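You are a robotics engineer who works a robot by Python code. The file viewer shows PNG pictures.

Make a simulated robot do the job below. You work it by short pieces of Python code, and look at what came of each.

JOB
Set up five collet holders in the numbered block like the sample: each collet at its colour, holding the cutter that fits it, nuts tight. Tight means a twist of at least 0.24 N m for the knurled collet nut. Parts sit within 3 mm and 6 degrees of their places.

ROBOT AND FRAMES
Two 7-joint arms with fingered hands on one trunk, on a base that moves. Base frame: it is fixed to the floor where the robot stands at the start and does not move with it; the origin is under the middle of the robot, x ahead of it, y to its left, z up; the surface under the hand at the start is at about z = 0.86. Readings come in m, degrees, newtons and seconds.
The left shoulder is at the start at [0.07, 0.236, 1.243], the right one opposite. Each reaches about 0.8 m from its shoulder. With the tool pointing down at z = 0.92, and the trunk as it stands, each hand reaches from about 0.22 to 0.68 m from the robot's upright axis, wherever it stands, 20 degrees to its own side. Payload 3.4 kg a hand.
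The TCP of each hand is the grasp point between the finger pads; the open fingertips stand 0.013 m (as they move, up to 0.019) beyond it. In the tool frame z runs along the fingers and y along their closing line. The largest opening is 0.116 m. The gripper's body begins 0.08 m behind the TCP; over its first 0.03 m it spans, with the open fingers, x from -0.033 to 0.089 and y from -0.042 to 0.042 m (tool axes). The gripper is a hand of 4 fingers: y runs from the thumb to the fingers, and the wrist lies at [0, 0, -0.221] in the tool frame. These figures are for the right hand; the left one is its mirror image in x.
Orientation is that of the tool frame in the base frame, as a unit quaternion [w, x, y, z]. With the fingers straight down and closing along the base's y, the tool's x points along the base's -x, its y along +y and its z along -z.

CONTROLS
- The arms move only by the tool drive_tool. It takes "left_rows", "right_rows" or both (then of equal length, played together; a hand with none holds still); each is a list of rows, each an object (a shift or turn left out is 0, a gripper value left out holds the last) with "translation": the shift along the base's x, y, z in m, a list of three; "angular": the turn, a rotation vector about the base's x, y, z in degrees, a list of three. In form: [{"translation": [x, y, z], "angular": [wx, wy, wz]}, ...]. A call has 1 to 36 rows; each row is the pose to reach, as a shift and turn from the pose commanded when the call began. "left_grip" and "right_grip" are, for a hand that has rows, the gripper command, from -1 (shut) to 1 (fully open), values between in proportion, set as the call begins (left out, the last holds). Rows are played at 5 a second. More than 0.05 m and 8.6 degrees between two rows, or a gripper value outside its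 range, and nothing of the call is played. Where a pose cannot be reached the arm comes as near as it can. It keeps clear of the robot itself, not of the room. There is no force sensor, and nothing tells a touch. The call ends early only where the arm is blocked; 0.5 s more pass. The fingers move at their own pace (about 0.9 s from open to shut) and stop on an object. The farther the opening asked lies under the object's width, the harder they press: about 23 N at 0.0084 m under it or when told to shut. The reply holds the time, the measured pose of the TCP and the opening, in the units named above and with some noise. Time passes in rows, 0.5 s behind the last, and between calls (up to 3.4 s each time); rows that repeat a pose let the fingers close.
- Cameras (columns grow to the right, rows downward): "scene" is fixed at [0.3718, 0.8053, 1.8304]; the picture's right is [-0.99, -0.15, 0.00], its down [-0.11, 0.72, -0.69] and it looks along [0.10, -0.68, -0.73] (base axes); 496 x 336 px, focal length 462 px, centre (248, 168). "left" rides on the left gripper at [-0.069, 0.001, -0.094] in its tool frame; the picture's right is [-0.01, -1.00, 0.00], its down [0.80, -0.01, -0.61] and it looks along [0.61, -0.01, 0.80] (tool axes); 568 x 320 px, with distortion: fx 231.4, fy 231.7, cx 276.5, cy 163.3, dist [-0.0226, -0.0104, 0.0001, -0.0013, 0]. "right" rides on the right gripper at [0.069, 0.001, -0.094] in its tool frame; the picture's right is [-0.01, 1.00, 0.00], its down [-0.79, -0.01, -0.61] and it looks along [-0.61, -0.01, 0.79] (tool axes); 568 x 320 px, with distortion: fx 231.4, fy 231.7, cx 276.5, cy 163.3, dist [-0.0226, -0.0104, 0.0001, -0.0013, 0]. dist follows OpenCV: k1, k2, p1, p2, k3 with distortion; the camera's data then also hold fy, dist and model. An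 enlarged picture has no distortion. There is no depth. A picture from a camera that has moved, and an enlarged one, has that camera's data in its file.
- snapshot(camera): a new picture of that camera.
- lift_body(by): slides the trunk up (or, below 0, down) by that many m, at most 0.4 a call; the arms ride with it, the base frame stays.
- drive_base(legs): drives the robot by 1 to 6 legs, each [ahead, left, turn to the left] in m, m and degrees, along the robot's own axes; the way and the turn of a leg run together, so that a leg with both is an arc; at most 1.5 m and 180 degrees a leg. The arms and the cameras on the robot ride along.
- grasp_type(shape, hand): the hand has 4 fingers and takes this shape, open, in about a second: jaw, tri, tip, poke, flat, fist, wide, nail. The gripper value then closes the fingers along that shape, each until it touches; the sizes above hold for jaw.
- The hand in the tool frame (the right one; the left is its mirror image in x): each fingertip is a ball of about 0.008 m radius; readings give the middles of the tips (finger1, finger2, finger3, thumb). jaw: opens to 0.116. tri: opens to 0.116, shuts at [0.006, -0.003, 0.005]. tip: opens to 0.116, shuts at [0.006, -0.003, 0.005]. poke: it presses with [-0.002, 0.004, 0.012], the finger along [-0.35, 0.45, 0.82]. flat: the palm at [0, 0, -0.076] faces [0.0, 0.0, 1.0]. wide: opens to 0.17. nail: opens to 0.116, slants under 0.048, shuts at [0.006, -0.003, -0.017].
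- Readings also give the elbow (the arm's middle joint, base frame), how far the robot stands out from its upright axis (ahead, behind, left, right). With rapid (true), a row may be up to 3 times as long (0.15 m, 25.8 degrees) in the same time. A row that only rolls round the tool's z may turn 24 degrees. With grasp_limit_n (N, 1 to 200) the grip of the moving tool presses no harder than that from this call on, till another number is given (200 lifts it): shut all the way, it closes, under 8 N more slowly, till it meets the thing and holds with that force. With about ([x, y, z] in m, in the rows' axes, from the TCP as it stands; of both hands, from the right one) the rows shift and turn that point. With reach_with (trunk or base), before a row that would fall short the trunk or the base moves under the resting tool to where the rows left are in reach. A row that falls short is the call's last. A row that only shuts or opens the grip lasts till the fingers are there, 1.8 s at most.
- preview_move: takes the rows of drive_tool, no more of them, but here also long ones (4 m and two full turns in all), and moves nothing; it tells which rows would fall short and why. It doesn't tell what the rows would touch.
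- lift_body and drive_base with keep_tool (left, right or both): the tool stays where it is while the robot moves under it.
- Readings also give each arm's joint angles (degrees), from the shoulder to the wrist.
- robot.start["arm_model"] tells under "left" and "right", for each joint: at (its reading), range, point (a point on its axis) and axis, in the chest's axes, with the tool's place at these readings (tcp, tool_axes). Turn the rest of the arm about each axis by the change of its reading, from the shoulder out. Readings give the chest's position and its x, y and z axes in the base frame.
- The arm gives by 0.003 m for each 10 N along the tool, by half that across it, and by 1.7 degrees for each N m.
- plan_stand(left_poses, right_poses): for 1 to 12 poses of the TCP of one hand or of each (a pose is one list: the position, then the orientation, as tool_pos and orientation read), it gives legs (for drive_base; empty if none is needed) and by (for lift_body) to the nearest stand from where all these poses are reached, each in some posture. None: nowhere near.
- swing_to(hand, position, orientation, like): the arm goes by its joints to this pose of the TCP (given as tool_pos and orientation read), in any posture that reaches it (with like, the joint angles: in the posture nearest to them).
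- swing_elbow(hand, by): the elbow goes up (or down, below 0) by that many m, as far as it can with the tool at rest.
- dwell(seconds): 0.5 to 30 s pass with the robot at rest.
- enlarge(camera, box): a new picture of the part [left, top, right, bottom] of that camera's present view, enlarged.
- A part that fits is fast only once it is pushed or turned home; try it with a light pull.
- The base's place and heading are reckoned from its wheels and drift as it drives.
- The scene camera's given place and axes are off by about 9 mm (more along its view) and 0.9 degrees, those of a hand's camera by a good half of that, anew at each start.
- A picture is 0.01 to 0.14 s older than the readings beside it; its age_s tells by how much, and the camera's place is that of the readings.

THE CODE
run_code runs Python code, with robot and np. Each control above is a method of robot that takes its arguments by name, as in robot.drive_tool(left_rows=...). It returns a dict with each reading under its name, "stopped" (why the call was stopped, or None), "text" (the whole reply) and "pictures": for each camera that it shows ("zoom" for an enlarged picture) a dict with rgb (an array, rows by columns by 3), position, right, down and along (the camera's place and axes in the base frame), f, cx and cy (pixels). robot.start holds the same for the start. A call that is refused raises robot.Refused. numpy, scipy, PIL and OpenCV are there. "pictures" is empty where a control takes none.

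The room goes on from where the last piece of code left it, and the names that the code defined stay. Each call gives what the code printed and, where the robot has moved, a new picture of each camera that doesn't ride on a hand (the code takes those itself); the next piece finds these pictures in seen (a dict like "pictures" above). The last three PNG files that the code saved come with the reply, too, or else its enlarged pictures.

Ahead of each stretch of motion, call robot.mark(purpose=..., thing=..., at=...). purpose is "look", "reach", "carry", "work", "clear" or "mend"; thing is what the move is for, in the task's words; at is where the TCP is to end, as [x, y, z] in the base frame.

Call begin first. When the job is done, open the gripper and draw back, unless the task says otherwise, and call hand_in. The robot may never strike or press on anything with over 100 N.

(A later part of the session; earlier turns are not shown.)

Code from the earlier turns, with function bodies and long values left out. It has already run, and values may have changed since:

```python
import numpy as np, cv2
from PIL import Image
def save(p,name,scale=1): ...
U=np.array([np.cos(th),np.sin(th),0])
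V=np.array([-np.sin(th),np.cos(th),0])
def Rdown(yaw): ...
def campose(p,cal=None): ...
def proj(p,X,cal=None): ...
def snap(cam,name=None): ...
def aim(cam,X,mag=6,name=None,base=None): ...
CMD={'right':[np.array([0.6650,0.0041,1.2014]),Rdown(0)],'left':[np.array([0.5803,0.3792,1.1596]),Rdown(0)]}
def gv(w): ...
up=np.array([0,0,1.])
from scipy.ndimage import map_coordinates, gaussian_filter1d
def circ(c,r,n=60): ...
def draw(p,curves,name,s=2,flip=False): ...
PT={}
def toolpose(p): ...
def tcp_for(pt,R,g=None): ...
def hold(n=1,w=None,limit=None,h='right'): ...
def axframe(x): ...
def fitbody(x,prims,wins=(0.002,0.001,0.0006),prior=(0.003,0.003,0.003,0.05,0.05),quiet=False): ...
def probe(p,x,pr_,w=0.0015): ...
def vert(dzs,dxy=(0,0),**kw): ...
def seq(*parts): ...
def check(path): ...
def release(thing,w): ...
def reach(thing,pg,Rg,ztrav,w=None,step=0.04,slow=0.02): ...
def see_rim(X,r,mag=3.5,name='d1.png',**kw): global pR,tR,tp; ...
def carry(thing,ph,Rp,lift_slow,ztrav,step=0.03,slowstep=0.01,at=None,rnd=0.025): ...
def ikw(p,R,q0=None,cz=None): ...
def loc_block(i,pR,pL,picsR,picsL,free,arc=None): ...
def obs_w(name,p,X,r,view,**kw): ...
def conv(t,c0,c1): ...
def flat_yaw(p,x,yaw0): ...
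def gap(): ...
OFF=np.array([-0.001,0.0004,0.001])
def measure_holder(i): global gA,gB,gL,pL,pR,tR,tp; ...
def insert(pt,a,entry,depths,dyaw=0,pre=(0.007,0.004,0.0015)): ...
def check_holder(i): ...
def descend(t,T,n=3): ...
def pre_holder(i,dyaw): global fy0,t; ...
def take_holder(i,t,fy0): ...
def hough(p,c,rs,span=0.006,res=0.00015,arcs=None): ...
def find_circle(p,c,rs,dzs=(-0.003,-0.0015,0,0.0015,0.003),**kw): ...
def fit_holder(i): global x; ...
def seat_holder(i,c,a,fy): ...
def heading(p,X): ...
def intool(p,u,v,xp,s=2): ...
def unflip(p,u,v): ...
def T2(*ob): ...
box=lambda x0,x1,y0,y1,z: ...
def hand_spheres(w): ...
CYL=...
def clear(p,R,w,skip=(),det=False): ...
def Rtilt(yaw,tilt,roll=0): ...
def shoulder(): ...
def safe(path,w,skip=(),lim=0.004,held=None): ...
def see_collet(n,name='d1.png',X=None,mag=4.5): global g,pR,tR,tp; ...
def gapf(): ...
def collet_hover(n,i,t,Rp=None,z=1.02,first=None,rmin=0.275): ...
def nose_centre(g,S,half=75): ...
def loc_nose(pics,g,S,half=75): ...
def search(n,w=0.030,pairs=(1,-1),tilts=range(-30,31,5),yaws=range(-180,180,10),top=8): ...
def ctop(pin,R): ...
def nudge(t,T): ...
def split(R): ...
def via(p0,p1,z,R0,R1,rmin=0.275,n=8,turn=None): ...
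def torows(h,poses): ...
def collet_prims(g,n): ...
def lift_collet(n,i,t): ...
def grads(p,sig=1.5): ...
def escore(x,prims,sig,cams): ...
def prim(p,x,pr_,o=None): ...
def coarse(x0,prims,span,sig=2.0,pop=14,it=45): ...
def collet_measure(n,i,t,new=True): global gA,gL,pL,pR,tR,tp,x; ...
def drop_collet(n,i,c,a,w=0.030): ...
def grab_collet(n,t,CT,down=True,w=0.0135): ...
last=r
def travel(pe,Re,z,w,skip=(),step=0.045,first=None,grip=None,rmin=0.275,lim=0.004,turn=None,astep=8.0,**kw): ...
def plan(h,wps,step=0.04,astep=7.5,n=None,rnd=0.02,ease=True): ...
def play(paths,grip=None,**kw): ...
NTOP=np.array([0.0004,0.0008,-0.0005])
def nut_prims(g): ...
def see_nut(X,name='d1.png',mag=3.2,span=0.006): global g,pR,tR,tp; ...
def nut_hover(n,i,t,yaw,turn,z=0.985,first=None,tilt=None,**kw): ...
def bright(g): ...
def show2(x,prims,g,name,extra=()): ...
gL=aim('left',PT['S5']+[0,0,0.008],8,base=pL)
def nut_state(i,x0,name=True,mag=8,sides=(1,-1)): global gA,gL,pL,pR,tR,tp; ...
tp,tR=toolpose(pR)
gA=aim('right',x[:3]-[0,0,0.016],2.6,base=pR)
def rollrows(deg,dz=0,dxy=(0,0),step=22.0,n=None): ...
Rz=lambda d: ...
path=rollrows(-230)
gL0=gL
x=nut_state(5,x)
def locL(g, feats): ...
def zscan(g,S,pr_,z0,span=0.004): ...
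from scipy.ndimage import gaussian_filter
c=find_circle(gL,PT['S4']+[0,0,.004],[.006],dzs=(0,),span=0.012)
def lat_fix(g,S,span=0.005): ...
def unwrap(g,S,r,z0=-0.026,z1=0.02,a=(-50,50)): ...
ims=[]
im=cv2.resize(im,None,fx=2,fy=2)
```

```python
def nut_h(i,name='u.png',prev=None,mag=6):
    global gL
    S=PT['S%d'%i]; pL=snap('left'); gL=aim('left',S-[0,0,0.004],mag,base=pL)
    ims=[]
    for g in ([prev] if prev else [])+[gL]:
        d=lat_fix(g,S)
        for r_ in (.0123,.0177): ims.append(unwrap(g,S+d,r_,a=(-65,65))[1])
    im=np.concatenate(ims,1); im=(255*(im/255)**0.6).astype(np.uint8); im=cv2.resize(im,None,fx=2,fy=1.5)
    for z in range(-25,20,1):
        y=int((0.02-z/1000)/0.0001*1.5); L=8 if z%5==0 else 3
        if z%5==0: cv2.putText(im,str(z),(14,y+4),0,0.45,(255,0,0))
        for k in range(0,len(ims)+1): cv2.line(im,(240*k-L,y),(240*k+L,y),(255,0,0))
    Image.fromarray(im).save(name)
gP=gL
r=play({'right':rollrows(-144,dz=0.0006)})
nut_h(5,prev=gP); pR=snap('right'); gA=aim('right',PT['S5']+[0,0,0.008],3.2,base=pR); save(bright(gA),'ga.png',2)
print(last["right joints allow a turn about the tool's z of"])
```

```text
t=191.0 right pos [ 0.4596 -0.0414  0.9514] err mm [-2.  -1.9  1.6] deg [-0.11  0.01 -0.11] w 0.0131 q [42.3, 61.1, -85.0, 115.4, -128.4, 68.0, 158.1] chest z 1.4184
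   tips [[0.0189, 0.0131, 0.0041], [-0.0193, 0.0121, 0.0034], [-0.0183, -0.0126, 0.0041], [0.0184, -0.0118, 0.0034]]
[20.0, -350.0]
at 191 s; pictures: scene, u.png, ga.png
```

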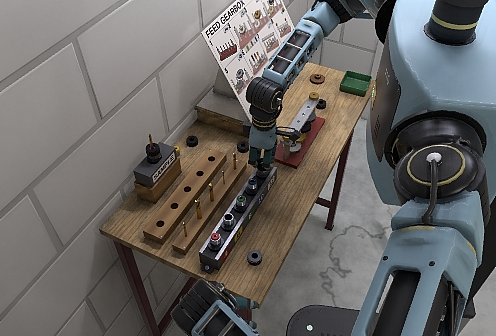

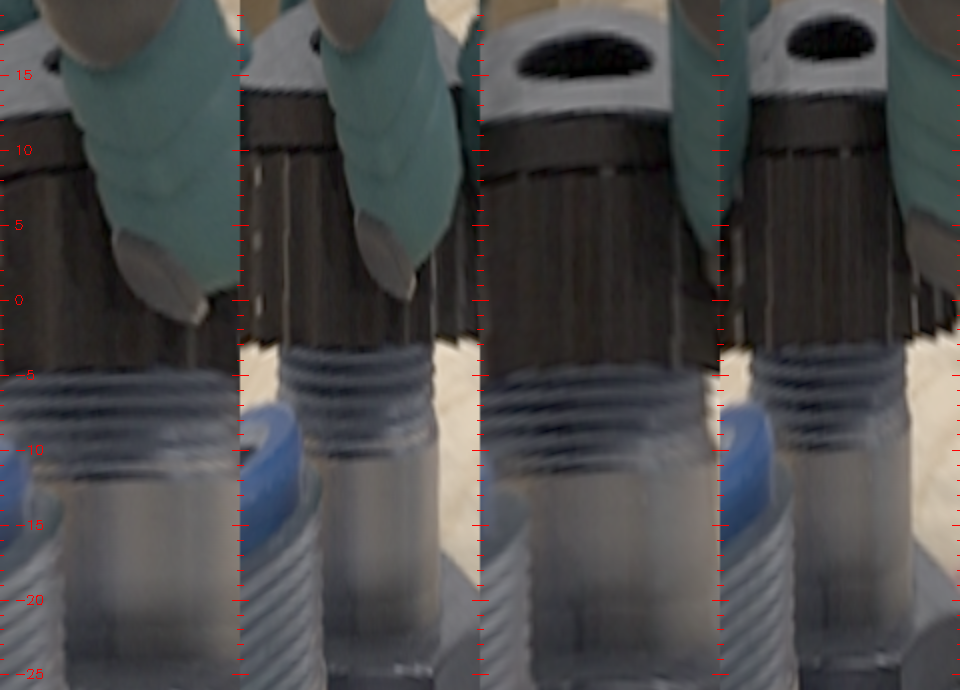

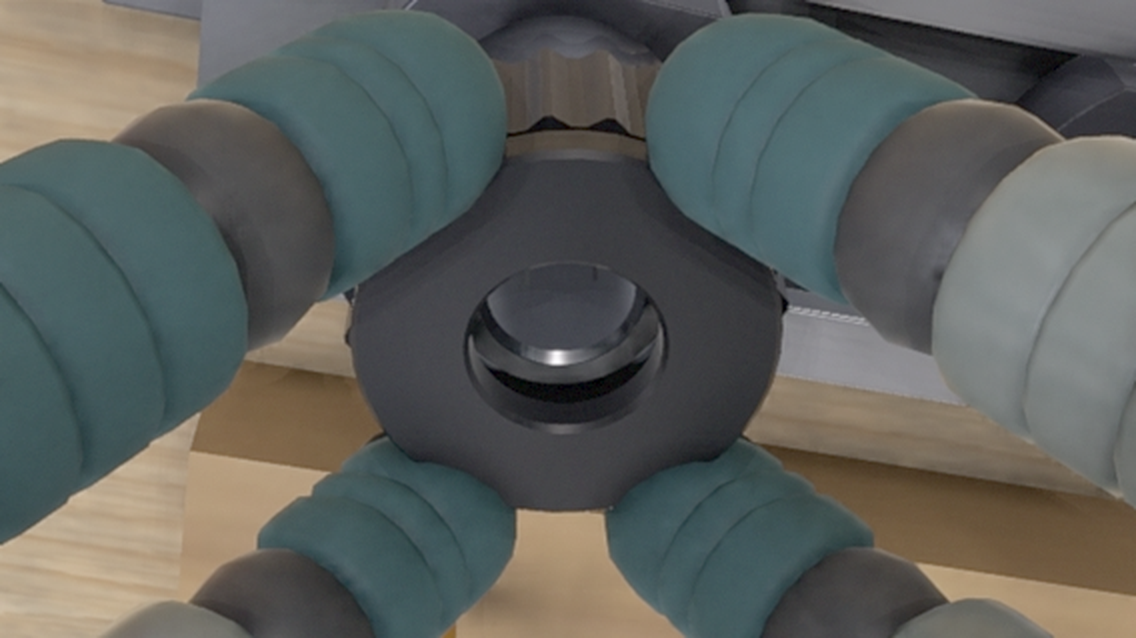

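```python
def rollpath(deg,dz=0,dxy=(0,0),step=23.5,soft=True):
    p0,R0=CMD['right']; a=abs(deg)
    n=int(np.ceil((a+(step if soft else 0))/step)); w=np.ones(n)
    if soft and n>2: w[0]=w[-1]=0.5
    f=np.cumsum(w)/w.sum()
    return [(p0+np.array([dxy[0],dxy[1],dz])*k,Rz(deg*k)@R0) for k in f]
def unwind(deg,dz=0,dxy=(0,0),w=0.032,skip=()):
    p0,R0=CMD['right']; path=[(p0.copy(),R0.copy())]+rollpath(deg,dz,dxy); safe(path,w,('table',)+skip)
    robot.mark(purpose='reach',thing='collet nut',at=path[-1][0].tolist())
    return play({'right':path},{'right':gv(w)})
def stroke(deg,w=0.012,pitch=0.0015,skip=(),**kw):
    p0,R0=CMD['right']; path=[(p0.copy(),R0.copy())]+rollpath(-deg,-pitch*deg/360); safe(path,0.012,('table',)+skip)
    robot.mark(purpose='work',thing='collet nut',at=path[-1][0].tolist())
    return play({'right':path},{'right':gv(w)},**kw)
print(last['right_elbow'])
r=unwind(330,dz=-0.002,skip=('S5',))
print(last['right_elbow'],last["right joints allow a turn about the tool's z of"])
gP=gL; nut_h(5,prev=gP); t=see_nut(PT['S5']+[0,0,0.013],span=0.004)
```

```text
[0.3041, -0.2714, 1.3049]
clearance (0.0109, 'S4', array([ 0.462, -0.04 ,  0.948])) rows 17
t=195.6 right pos [ 0.4589 -0.0428  0.9507] err mm [-2.7 -3.3  2.9] deg [0.14 0.07 0.06] w 0.0321 q [78.7, 55.7, -127.2, 115.4, -120.9, 52.7, -160.6] chest z 1.4173
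   tips [[0.0193, 0.0255, 0.0044], [-0.0188, 0.0246, 0.0049], [-0.0192, -0.0243, 0.0036], [0.018, -0.024, 0.0039]]
[0.3655, -0.2565, 1.3688] [350.0, -20.0]
top [ 0.4606 -0.0397  0.9491] tilt deg [ 0. -0.] res mm [(-0.07, 24), (0.06, 26), (-0.08, 22), (0.03, 20)]
in tool [ 0.58  1.71 -1.82] seen-cmd [-0.0016 -0.0019 -0.0005]
at 196 s; pictures: scene, u.png, d1.png
```

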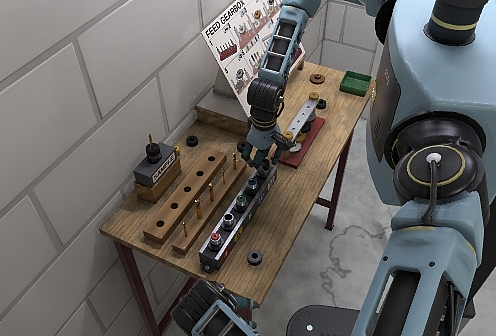

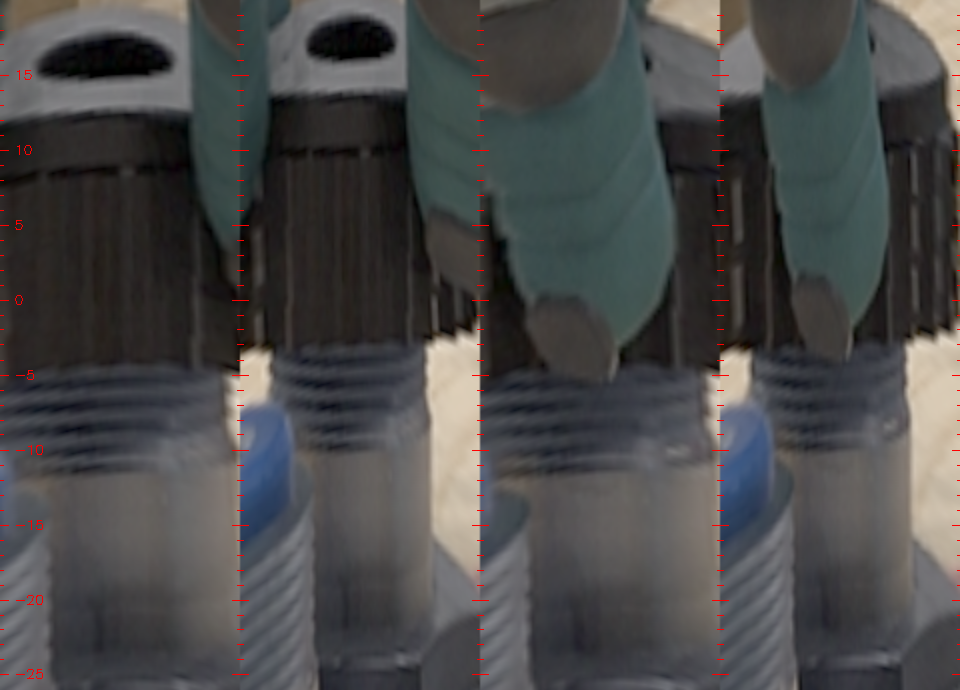

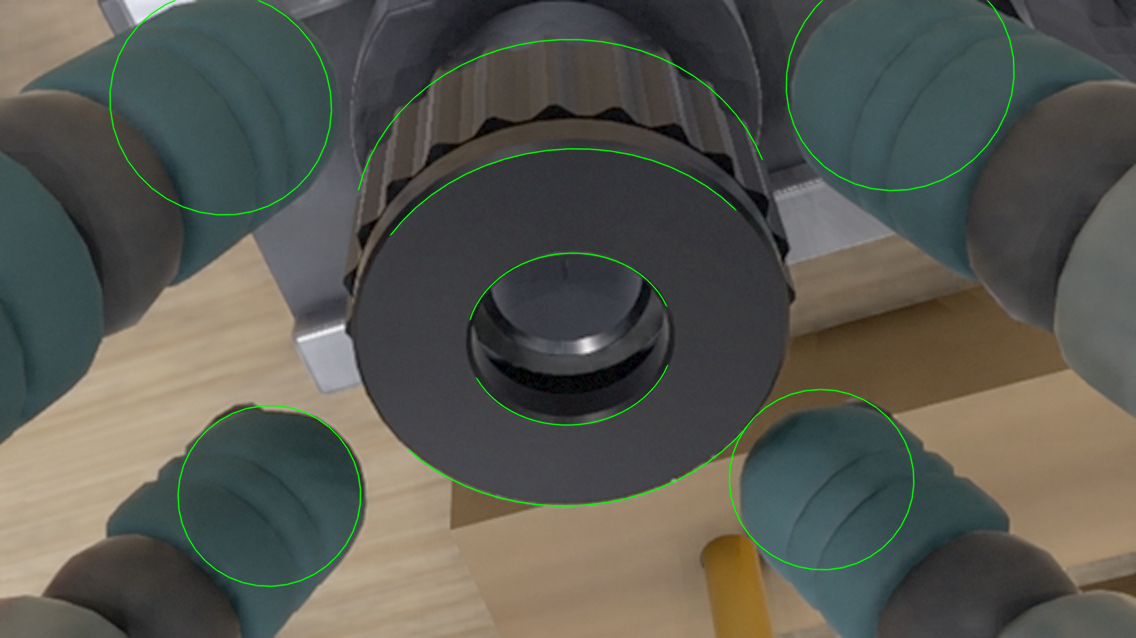

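```python
def stroke(deg,w=0.012,pitch=0.0015,skip=(),d=(0,0,0),**kw):
    sv=[c.copy() for c in CMD['right']]; CMD['right'][0]=CMD['right'][0]+np.array(d)
    p0,R0=CMD['right']; path=[(p0.copy(),R0.copy())]*2+rollpath(-deg,-pitch*deg/360); CMD['right']=sv; safe(path,0.012,('table',)+skip)
    robot.mark(purpose='work',thing='collet nut',at=path[-1][0].tolist())
    return play({'right':path},{'right':gv(w)},**kw)
r=stroke(330,skip=('S5',),d=(0.0003,0.0005,0))
print(last['right_elbow'],last["right joints allow a turn about the tool's z of"])
gP=gL; nut_h(5,prev=gP); t=see_nut(PT['S5']+[0,0,0.012],span=0.004)
```

```text
clearance (0.016, 'S4', array([ 0.462, -0.039,  0.947])) rows 18
t=200.5 right pos [ 0.4611 -0.0389  0.9483] err mm [-0.8  0.1  1.9] deg [ 0.12  0.11 -0.22] w 0.0144 q [38.8, 60.5, -81.3, 114.8, -129.2, 68.8, 157.1] chest z 1.4183
   tips [[0.0193, 0.0137, 0.0053], [-0.0195, 0.0116, 0.0043], [-0.019, -0.013, 0.0038], [0.0189, -0.0144, 0.0046]]
[0.2994, -0.2676, 1.2973] [20.0, -350.0]
top [ 0.4603 -0.0394  0.949 ] tilt deg [ 0. -0.] res mm [(-0.05, 26), (0.02, 25), (-0.08, 20), (0.06, 18)]
in tool [ 0.45 -0.09 -2.19] seen-cmd [-0.0012 -0.0003  0.0004]
at 200 s; pictures: scene, u.png, d1.png
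```

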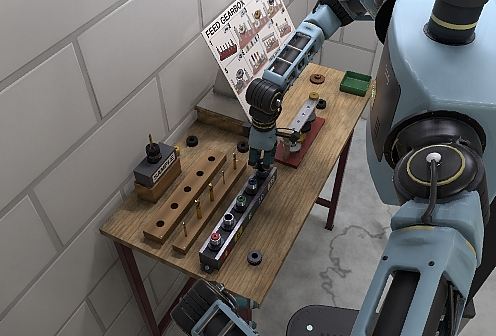

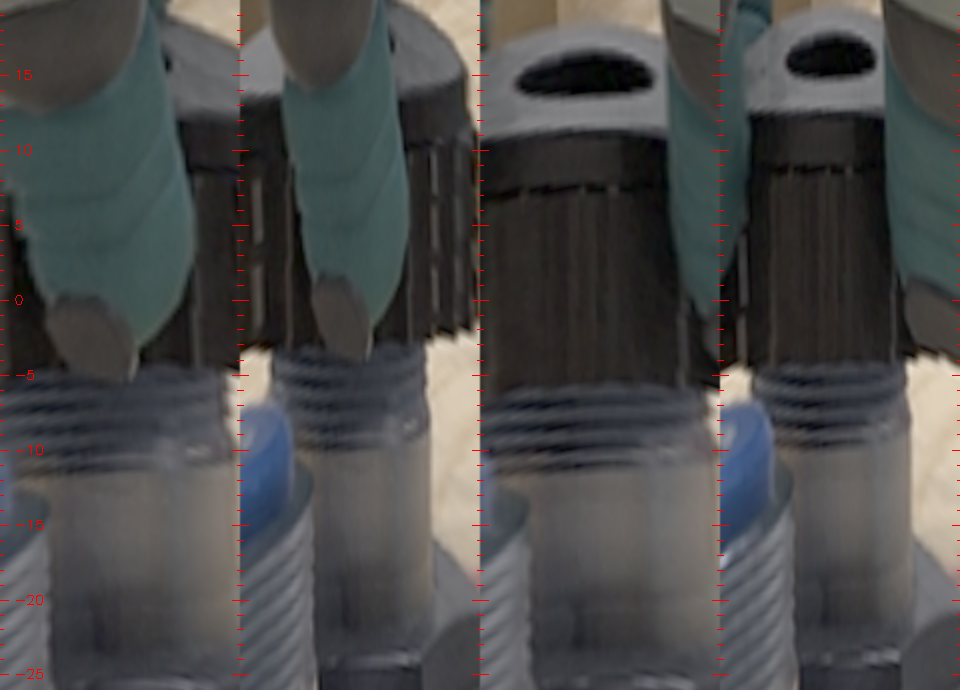

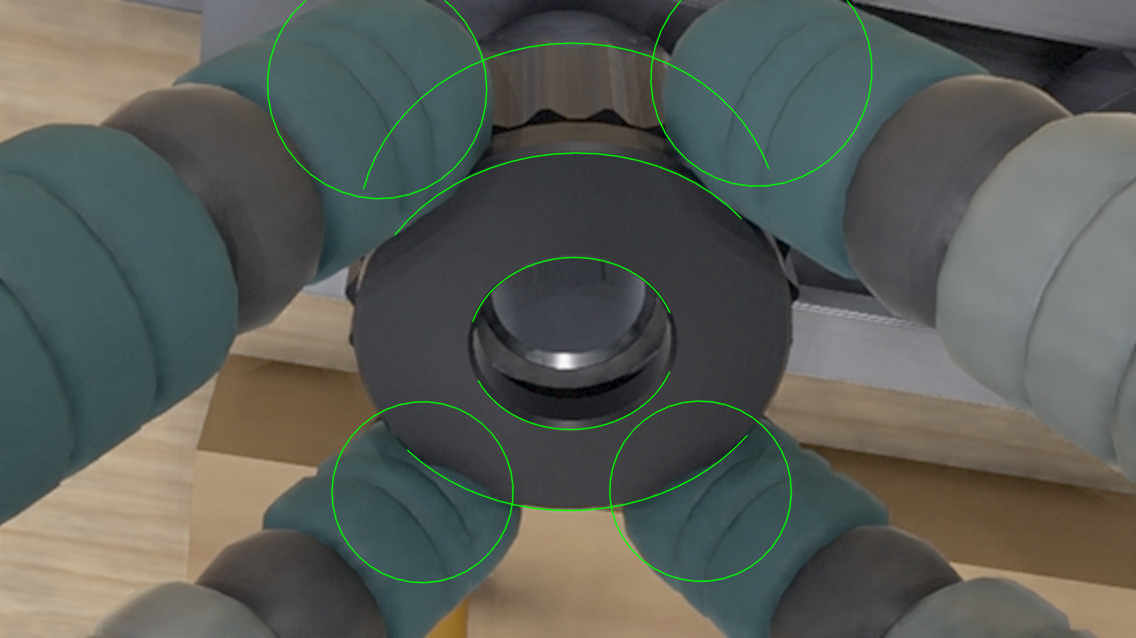

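```python
Ss=U*0.7026+V*0.2376+np.array([0,0,0.998]); PT['S0']=Ss
gP=gL; pL=snap('left'); gS=aim('left',Ss-[0,0,0.004],6,base=pL); save(bright(gS),'gl.png',2)
nut_h(0,'u.png'); gL=gP
```

```text
at 200 s; pictures: gl.png, u.png
```

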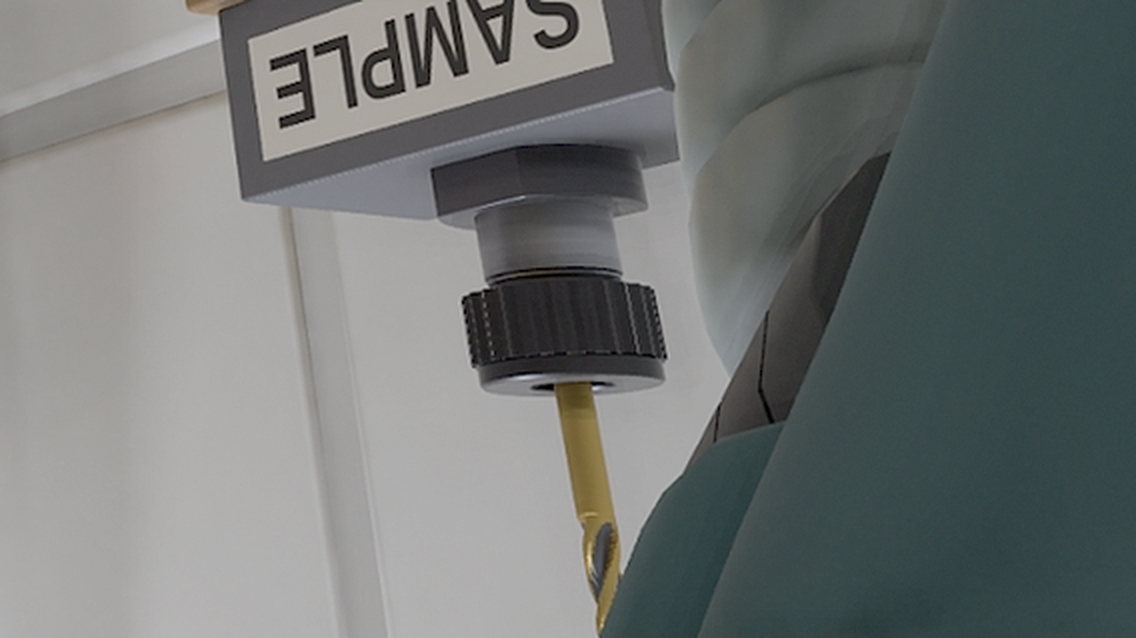

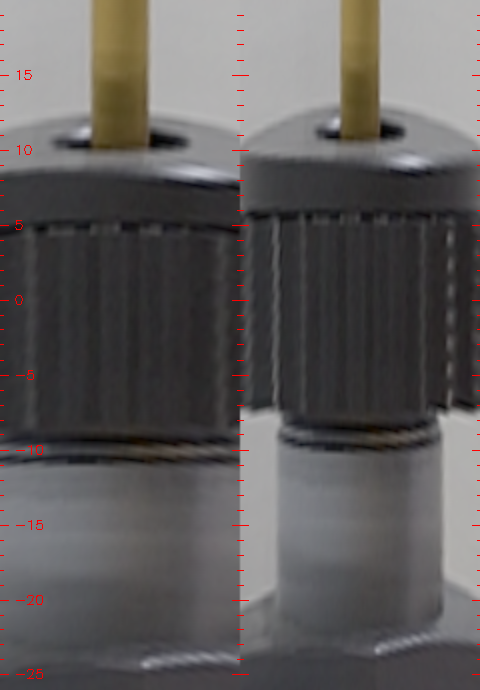

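```python
sc=snap('scene')
ims=[]
for n in ('nA','nC','nD','nE','yel'):
    g=aim('scene',PT[n],10,base=sc); draw(g,[circ(PT[n],0.017 if n!='yel' else .01)],'t.png',s=1); ims.append(np.array(Image.open('t.png')))
ims.append(ims[0]*0)
Image.fromarray(np.concatenate([np.concatenate(ims[:3],1),np.concatenate(ims[3:],1)],0)).save('t.png')
for yaw in range(60,240,20): print(yaw,clear(PT['nE']-[0,0,0.002],Rdown(yaw),0.034,('table','nE'),True))
```

```text
60 [('gplate', 23.7), ('knobR', 25.0), ('gbase', 34.3)]
80 [('gplate', 23.3), ('knobR', 23.9), ('gbase', 35.5)]
100 [('gbase', 27.6), ('gplate', 27.9), ('knobR', 31.2)]
120 [('gplate', 16.7), ('knobR', 22.1), ('gbase', 23.2)]
140 [('gplate', 13.4), ('knobR', 15.0), ('gbase', 22.5)]
160 [('gplate', 16.6), ('knobR', 20.9), ('gbase', 26.1)]
180 [('gplate', 13.5), ('knobR', 15.3), ('gbase', 22.8)]
200 [('gplate', 15.7), ('knobR', 19.2), ('gbase', 22.8)]
220 [('knobR', 21.2), ('gplate', 26.2), ('gbase', 26.8)]
at 200 s; pictures: t.png
```

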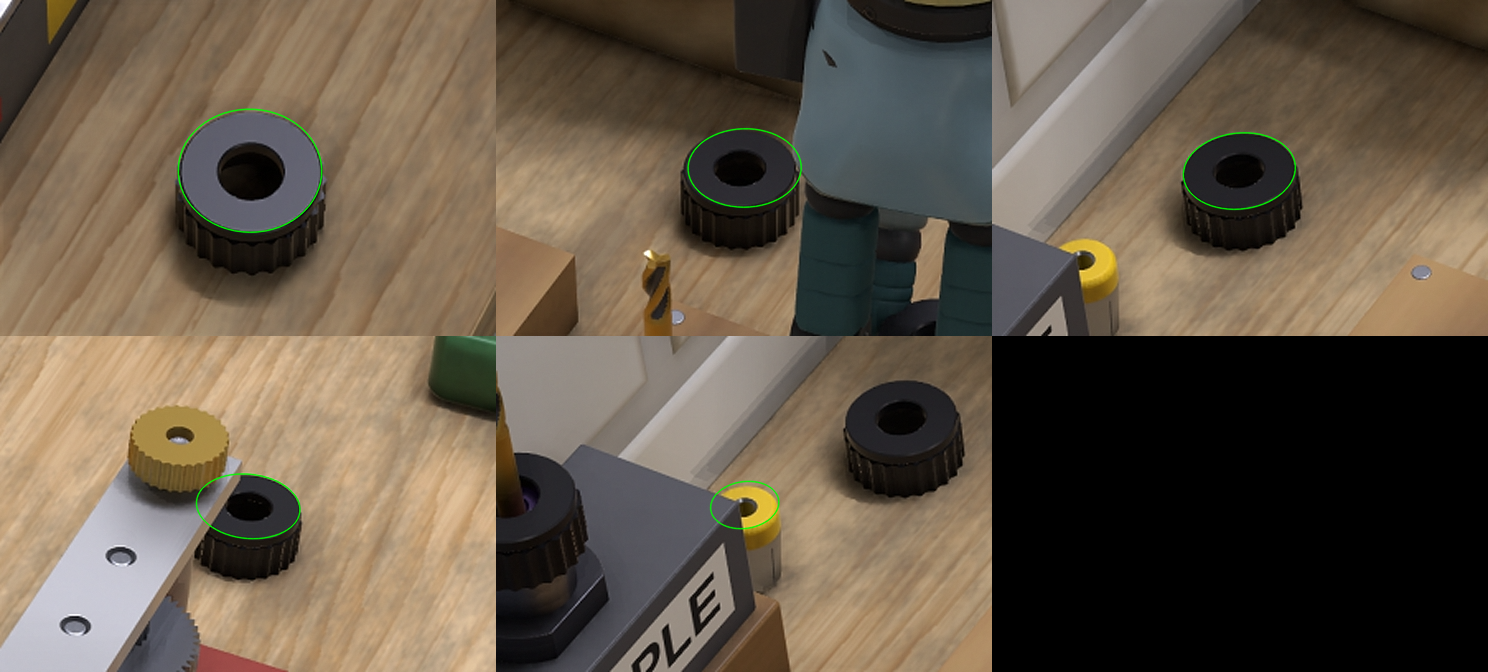

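```python
CYL['S5']=(CYL['S5'][0],CYL['S5'][1],0.018,0.950)
release('collet nut',0.034)
Rp=Rdown(95); pe=tcp_for(PT['nE']+[0,0,0.022],Rp,NTOP)
robot.mark(purpose='reach',thing='collet nut',at=(pe-[0,0,0.022]).tolist())
r=travel(pe,Rp,1.005,0.034,skip=('table','S5'),step=0.04,first=(0.015,0.008),turn=102)
t=see_nut(PT['nE'])
```

```text
t=201.7 right pos [ 0.4604 -0.0403  0.9475] err mm [-1.5 -1.3  1.1] deg [ 0.13  0.22 -0.22] w 0.0348 q [38.7, 60.5, -81.3, 114.7, -129.2, 68.7, 157.0] chest z 1.4177
   tips [[0.019, 0.0248, 0.0052], [-0.0194, 0.0243, 0.0045], [-0.0194, -0.0256, 0.004], [0.0189, -0.0247, 0.0057]]
clearance (0.0115, 'nE', array([ 0.316, -0.407,  0.898])) rows 22
t=207.2 right pos [ 0.3144 -0.4097  0.8986] err mm [-1.5 -2.4  0.6] deg [-0.16 -0.01 -0.22] w 0.0347 q [35.1, 90.3, -103.7, 78.5, -63.0, 24.1, -34.3] chest z 1.416
   tips [[0.019, 0.0248, 0.0052], [-0.0194, 0.0243, 0.0045], [-0.0187, -0.0259, 0.0043], [0.0189, -0.0247, 0.0057]]
top [ 0.3141 -0.4073  0.8782] tilt deg [-0. -0.] res mm [(-0.06, 28), (-0.37, 25), (0.01, 22), (0.12, 20)]
in tool [-1.73  0.73 19.18] seen-cmd [-0.0009 -0.0016 -0.0006]
at 207 s; pictures: scene, d1.png
```

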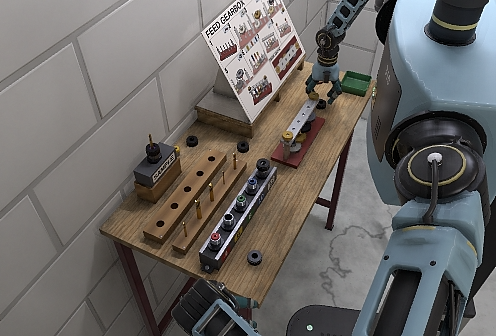

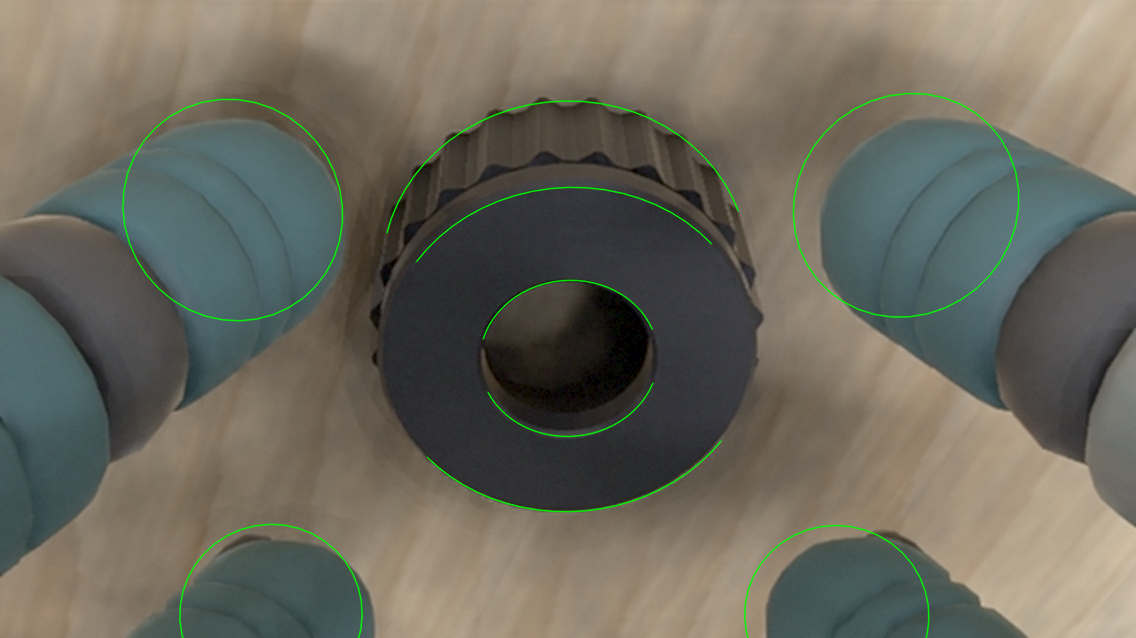

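```python
NT2=np.array([0.0004,0.0008,-0.0012])
def take_nut(n,t,lift=0.012):
    r=descend(t,NT2); r=hold(2,w=0.012)
    robot.mark(purpose='carry',thing='collet nut',at=(CMD['right'][0]+[0,0,lift]).tolist())
    r=vert([lift*0.35,lift]); p,R=CMD['right']
    return see_nut(p+OFF+R@NT2,span=0.004)
t=take_nut('nE',t)
```

```text
t=208.3 right pos [ 0.3153 -0.406   0.8784] err mm [-0.4 -0.7  0.8] deg [-0.08  0.08 -0.22] w 0.0347 q [33.4, 86.4, -104.3, 74.8, -59.3, 22.3, -36.8] chest z 1.416
   tips [[0.019, 0.0248, 0.0052], [-0.0194, 0.0243, 0.0045], [-0.0187, -0.0259, 0.0043], [0.0189, -0.0247, 0.0057]]
t=210.2 right pos [ 0.3154 -0.406   0.8782] err mm [-0.3 -0.7  0.6] deg [-0.16 -0.01 -0.22] w 0.0156 q [33.4, 86.4, -104.3, 74.8, -59.4, 22.3, -36.7] chest z 1.416
   tips [[0.0187, 0.0142, 0.0037], [-0.0191, 0.0119, 0.0027], [-0.0195, -0.0144, 0.0029], [0.019, -0.0133, 0.0045]]
t=211.2 right pos [ 0.3153 -0.4067  0.8905] err mm [-0.4 -1.4  0.9] deg [-0.16 -0.01 -0.22] w 0.016 q [34.4, 89.0, -103.7, 77.8, -62.9, 23.2, -33.9] chest z 1.4159
   tips [[0.0193, 0.0146, 0.0035], [-0.0191, 0.0119, 0.0027], [-0.019, -0.0128, 0.0031], [0.0188, -0.0127, 0.003]]
top [ 0.315  -0.4057  0.8905] tilt deg [ 0. -0.] res mm [(-0.01, 28), (0.05, 25), (-0.05, 21), (0.17, 19)]
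in tool [-0.1   0.36 -0.73] seen-cmd [-0.0004 -0.0006  0.0002]
at 211 s; pictures: scene, d1.png
```

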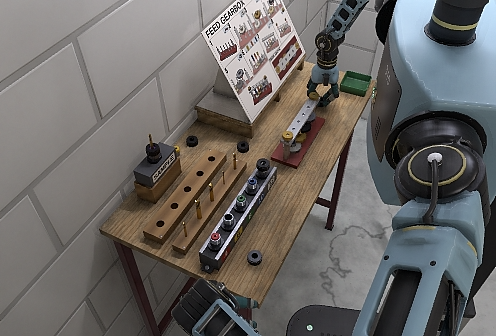

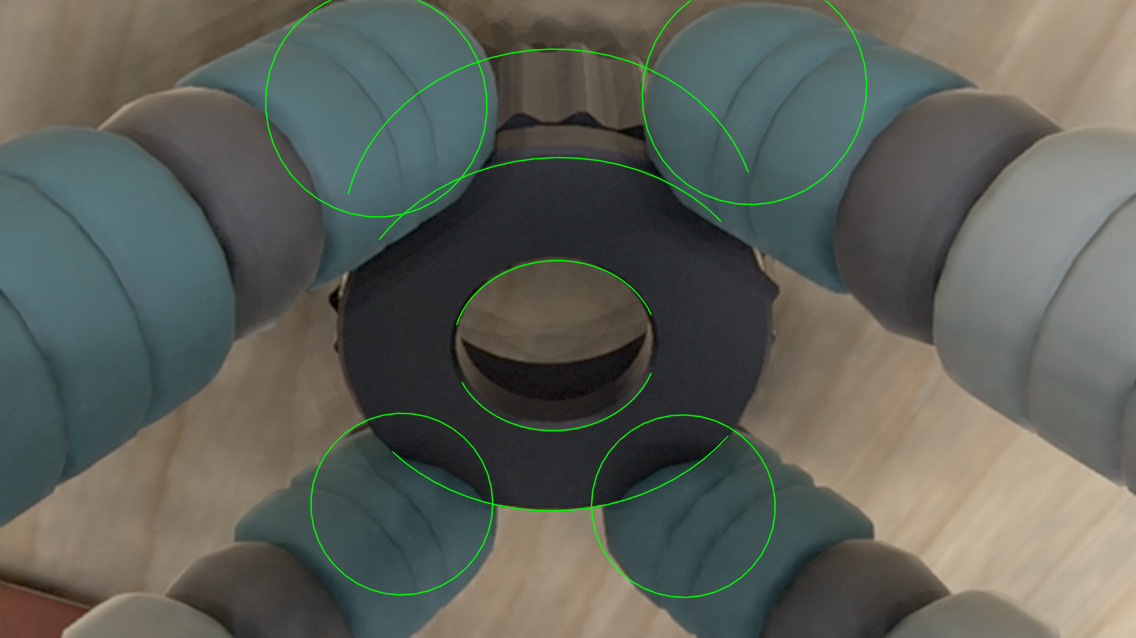

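```python
try:
    nut_hover('nE',4,t,324,229,z=1.012,first=(0.02,0.012),astep=14)
except robot.Refused as e:
    print('refused',e)
print(last["right joints allow a turn about the tool's z of"])
```

```text
clearance (0.0205, 'S5', array([0.481, 0.021, 0.964])) rows 26
refused row 7 steps farther than a row can; nothing moved
[200.0, -130.0]
at 211 s; pictures: scene
```

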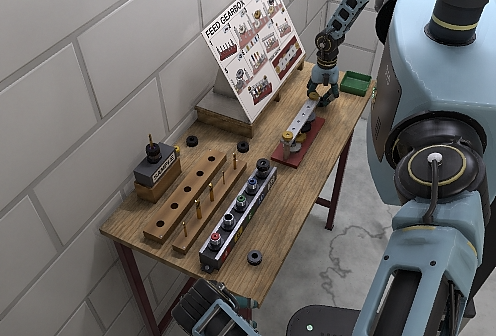

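```python
def nut_hover(n,i,t,yaw,turn,z=0.985,first=None,tilt=None,step=0.04,off=(-0.0015,-0.0008,0),**kw):
    OFF[:]=off
    Rp=Rdown(yaw) if tilt is None else Rdown(yaw)@tilt; ph=tcp_for(PT['S%d'%i]+[0,0,0.004+0.017+0.005],Rp,t)
    robot.mark(purpose='carry',thing='collet nut',at=(ph-[0,0,0.011]).tolist())
    CYL.pop(n,None); travel(ph,Rp,z,0.012,skip=('table','S%d'%i),step=step,first=first,turn=turn,**kw)
nut_hover('nE',4,t,324,229,z=1.012,first=(0.02,0.02),astep=8.5)
print(last["right joints allow a turn about the tool's z of"])
x=nut_state(4,np.r_[PT['S4']+[0,0,0.026],0,0])
```

```text
clearance (0.0202, 'S5', array([0.482, 0.021, 0.963])) rows 36
t=219.4 right pos [0.4813 0.021  0.9663] err mm [-0.6 -0.5  3.3] deg [ 0.22 -0.07 -0.22] w 0.0112 q [48.9, 50.2, -88.1, 112.8, -126.8, 73.7, -166.2] chest z 1.4168
   tips [[0.0193, 0.0151, 0.0052], [-0.0194, 0.0143, 0.0044], [-0.0193, -0.0149, 0.0037], [0.0181, -0.0127, 0.0051]]
[360.0, -10.0]
top [0.4812 0.0207 0.9618] tilt deg [ 0. -0.] res mm [(-0.11, 28), (0.05, 26), (-0.07, 22), (0.05, 19)]
in tool [-0.92  1.31  2.23] seen-cmd [-2.21 -1.27  0.96] top-rim [ 0.51 -0.2  24.  ] tool tilt [-0.06  0.05] j7 -166.2
at 219 s; pictures: scene, gl.png, ga.png
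```

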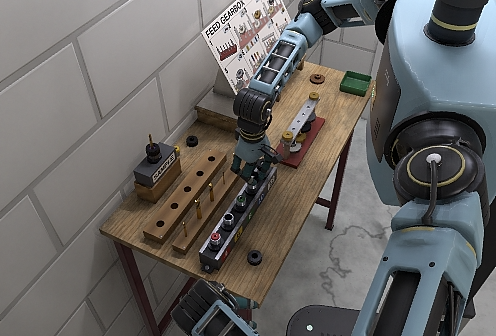

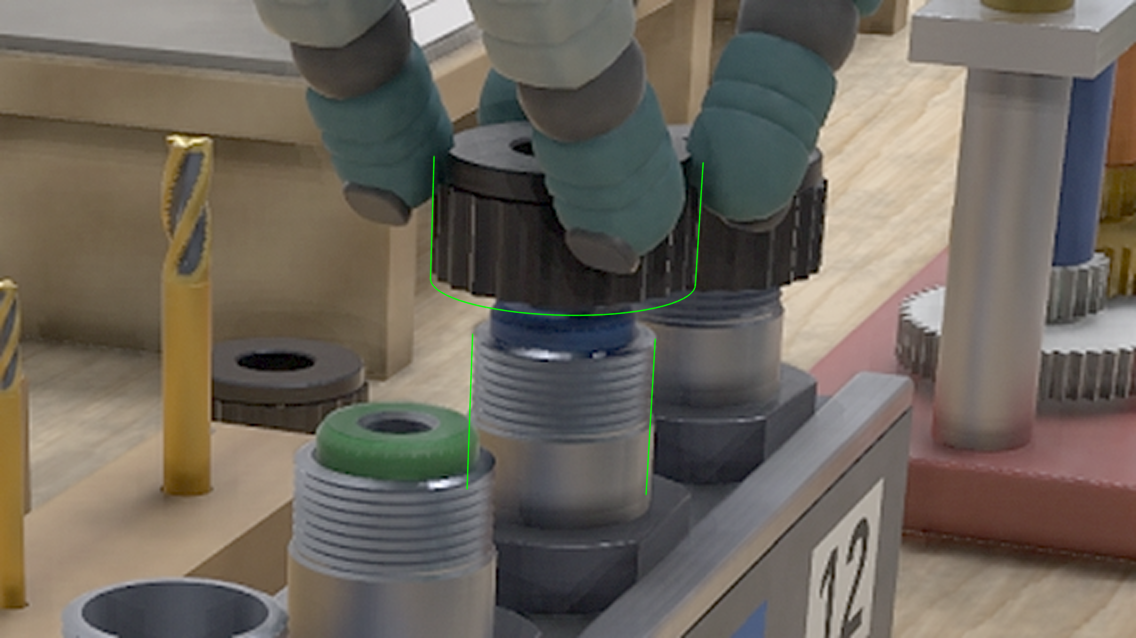

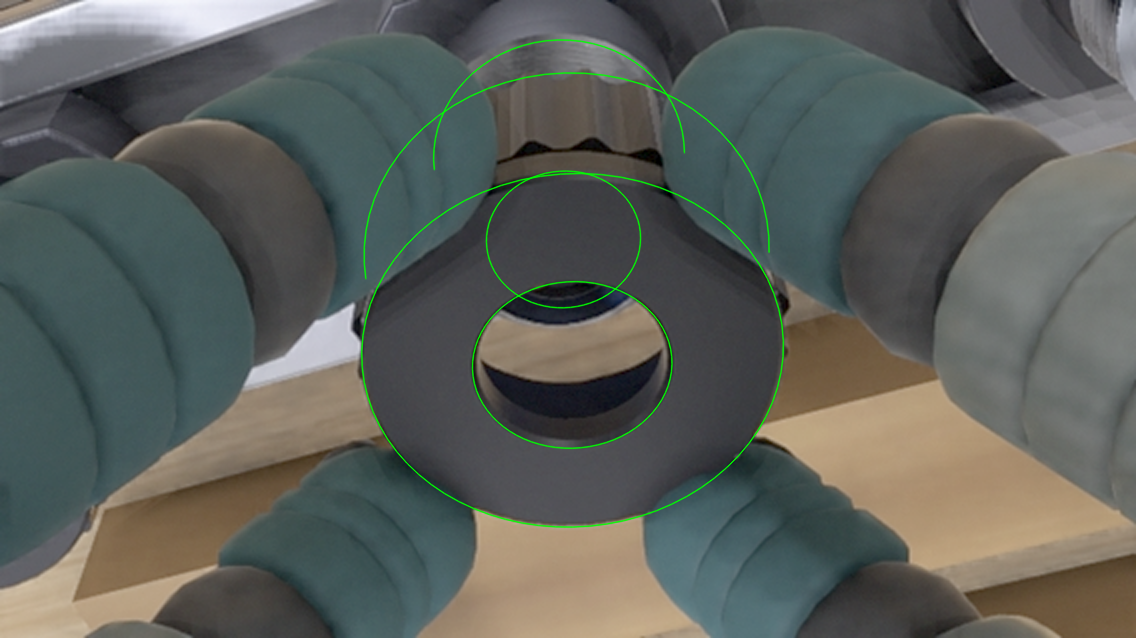

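```python
def shiftcam(ps,d):
    o,R=campose(ps[0],np.zeros(6))
    for p in ps: p['fix']=(o-d,R)
def nut_fit(i,x0,new=True,both=(1,-1)):
    global pL,gL,pR,tp,tR,gA
    S=PT['S%d'%i]
    if new:
        pL=snap('left'); gL=aim('left',S+[0,0,0.006],6,base=pL)
        pR=snap('right'); gA=aim('right',x0[:3]-[0,0,0.010],2.8,base=pR)
    tp,tR=toolpose(pR)
    xh=np.r_[S,0,0]
    hl=fitbody(xh+np.r_[lat_fix(gL,S),0,0],[(gL,('sil',.002,.011,.0123,.0123,1)),(gL,('sil',.002,.011,.0123,.0123,-1)),(gL,('arc',.0122,.0121,-60,60))],wins=(.001,.0006),prior=(.002,.0003,.002,1e-4,1e-4))
    shiftcam([gL,pL],hl[:3]-S)
    c=find_circle(gA,x0[:3],[.008,.0168],dzs=(-.003,-.0015,0,.0015,.003),span=0.004)
    pr_=nut_prims(gA)+[(gL,('arc',.017,.0176,-70,70))]+[(gL,('sil',.011,.016,.018,.018,s)) for s in both]
    x_=fitbody(np.r_[c,0,0],pr_,wins=(0.0015,0.0008,0.0005),prior=(.003,.003,.003,.03,.03)); c,a=axframe(x_)
    print('bottom-rim',((c-a*0.017-S)*1000).round(2),'top-rim',((c-S)*1000).round(2),'in tool',(tR.T@(c-tp)*1000).round(2),'seen-cmd',((tp-CMD['right'][0])*1000).round(2))
    show2(x_,pr_,gL,'gl.png',[prim(gL,xh,q)[0] for q in [('sil',.0,.012,.0123,.0123,1),('sil',.0,.012,.0123,.0123,-1),('arc',.0122,.0121,-60,60)]]+[prim(gL,x_,('arc',0,.0169,0,360))[0]])
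    show2(x_,pr_,gA,'ga.png',[prim(gA,xh,q)[0] for q in [('arc',.0122,.0123,-90,90),('arc',0,.0122,120,240)]]+[prim(gA,x_,('arc',.017,.0125,120,240))[0],prim(gA,x_,('arc',.017,.018,-40,40))[0]])
    return x_
x=nut_fit(4,x)
```

```text
top [0.4804 0.0209 0.9381] tilt deg [-0.  0.] res mm [(0.04, 20), (0.03, 20), (-0.02, 23)]
top [0.4816 0.0205 0.9611] tilt deg [1.1 2.4] res mm [(-0.03, 27), (0.08, 26), (-0.02, 22), (0.02, 17), (0.04, 26), (0.17, 14), (0.02, 17)]
bottom-rim [ 0.61 -1.08  6.32] top-rim [ 0.94 -0.37 23.3 ] in tool [-1.36  1.42  2.93] seen-cmd [-2.21 -1.27  0.96]
at 219 s; pictures: gl.png, ga.png
```

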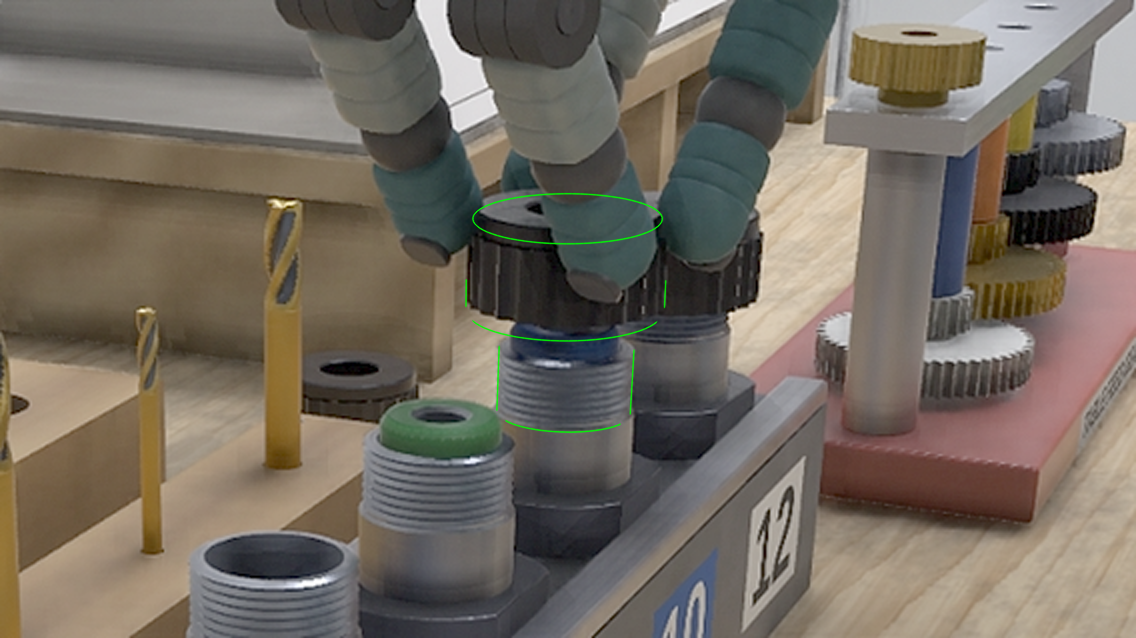

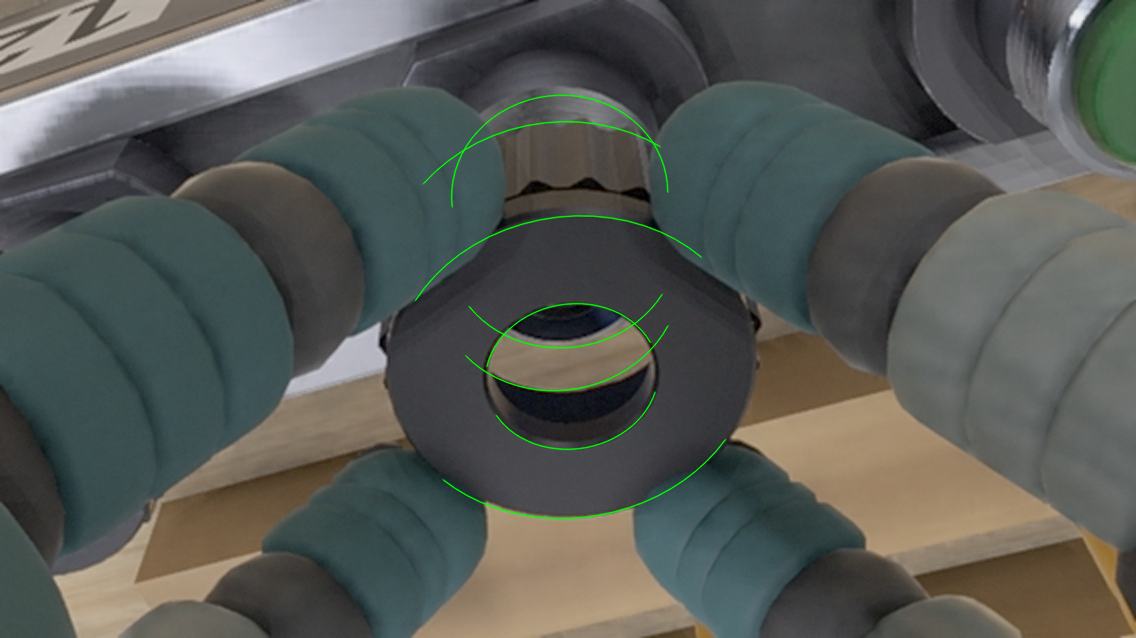

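```python
def edge_z(g,S,pr_,z0,span=0.004):
    zs=np.arange(z0-span,z0+span,0.0001); P=np.array([[map_coordinates(g['rgb'][...,c].astype(np.float32),proj(g,prim(g,np.r_[S[:2],z,0,0],pr_)[0])[:,::-1].T,order=1) for c in range(3)] for z in zs])
    d=np.linalg.norm(gaussian_filter1d(P**0.6,2,axis=0,order=1),axis=1); sc=np.percentile(d,35,axis=1); return zs[sc.argmax()]
def nut_fit(i,x0,new=True,both=(1,-1),tilt=0.015):
    global pL,gL,pR,tp,tR,gA
    S=PT['S%d'%i]
    if new:
        pL=snap('left'); gL=aim('left',S+[0,0,0.006],6,base=pL)
        pR=snap('right'); gA=aim('right',x0[:3]-[0,0,0.010],2.8,base=pR)
    for p in (pL,gL,pR,gA): p.pop('fix',None)
    tp,tR=toolpose(pR); xh=np.r_[S,0,0]
    hl=fitbody(xh+np.r_[lat_fix(gL,S),0,0],[(gL,('sil',.002,.011,.0123,.0123,1)),(gL,('sil',.002,.011,.0123,.0123,-1)),(gL,('arc',.0122,.0121,-60,60))],wins=(.001,.0006),prior=(.002,.0003,.002,1e-4,1e-4),quiet=True)
    shiftcam([gL,pL],hl[:3]-S); print('left shift',((hl[:3]-S)*1000).round(2))
    z=edge_z(gL,x0[:3],('arc',.017,.0176,-70,70),x0[2],0.003); print('z left',z-S[2])
    hr=[(gA,('arc',.0122,.0123,-35,35)),(gA,('arc',0.0003,.0122,155,205))]
    print('holder probes',[probe(gA,xh,q,0.002) for _,q in hr])
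    h=fitbody(xh,hr,wins=(.0012,.0006),prior=(.001,.001,.0003,1e-4,1e-4)); shiftcam([gA,pR],h[:3]-S); print('right shift',((h[:3]-S)*1000).round(2))
    c=np.r_[x0[:2],z]
    pr_=[(gA,('arc',0.0004,.0169,135,225)),(gA,('arc',0.0004,.0169,70,110)),(gA,('arc',0.0004,.0169,250,290)),(gA,('arc',.0003,.0076,-50,50)),(gA,('arc',.017,.0125,150,210)),(gA,('arc',.004,.017,-18,18)),(gL,('arc',.017,.0176,-70,70))]+[(gL,('sil',.011,.016,.018,.018,s)) for s in both]
    x_=coarse(np.r_[c,0,0],pr_,[.002,.002,.0005,.01,.01])
    x_=fitbody(x_,pr_,wins=(0.0008,0.0005),prior=(.003,.003,.001,tilt,tilt)); c,a=axframe(x_)
    print('bottom-rim',((c-a*0.017-S)*1000).round(2),'top-rim',((c-S)*1000).round(2),'in tool',(tR.T@(c+h[:3]-S-tp)*1000).round(2),'seen-cmd',((tp-CMD['right'][0])*1000).round(2))
    show2(x_,pr_,gL,'gl.png',[prim(gL,xh,q)[0] for q in [('sil',.0,.012,.0123,.0123,1),('sil',.0,.012,.0123,.0123,-1),('arc',.0122,.0121,-60,60)]]+[prim(gL,x_,('arc',0,.0169,0,360))[0]])
    show2(x_,pr_,gA,'ga.png',[prim(gA,xh,q)[0] for _,q in hr])
    return x_
x=nut_fit(4,np.r_[x[:2],PT['S4'][2]+0.0255,0,0],new=False)
```

```text
left shift [-0.23  0.01  0.31]
z left 0.02499999999999969
holder probes [array([0.47, 0.86, 1.1 ]), array([-0.96, -0.71, -0.67])]
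top [0.4796 0.0211 0.9378] tilt deg [ 0. -0.] res mm [(0.04, 12), (0.17, 10)]
right shift [-1.09  0.19  0.06]
top [0.4813 0.021  0.9632] tilt deg [-0.37  0.62] res mm [(-0.34, 10), (-0.27, 7), (-0.08, 8), (0.02, 20), (0.04, 12), (-0.18, 7), (-0.03, 23), (-0.33, 16), (-0.0, 20)]
bottom-rim [ 0.75 -0.08  8.45] top-rim [ 0.64  0.11 25.44] in tool [0.14 1.14 0.72] seen-cmd [-2.21 -1.27  0.96]
at 219 s; pictures: gl.png, ga.png
```

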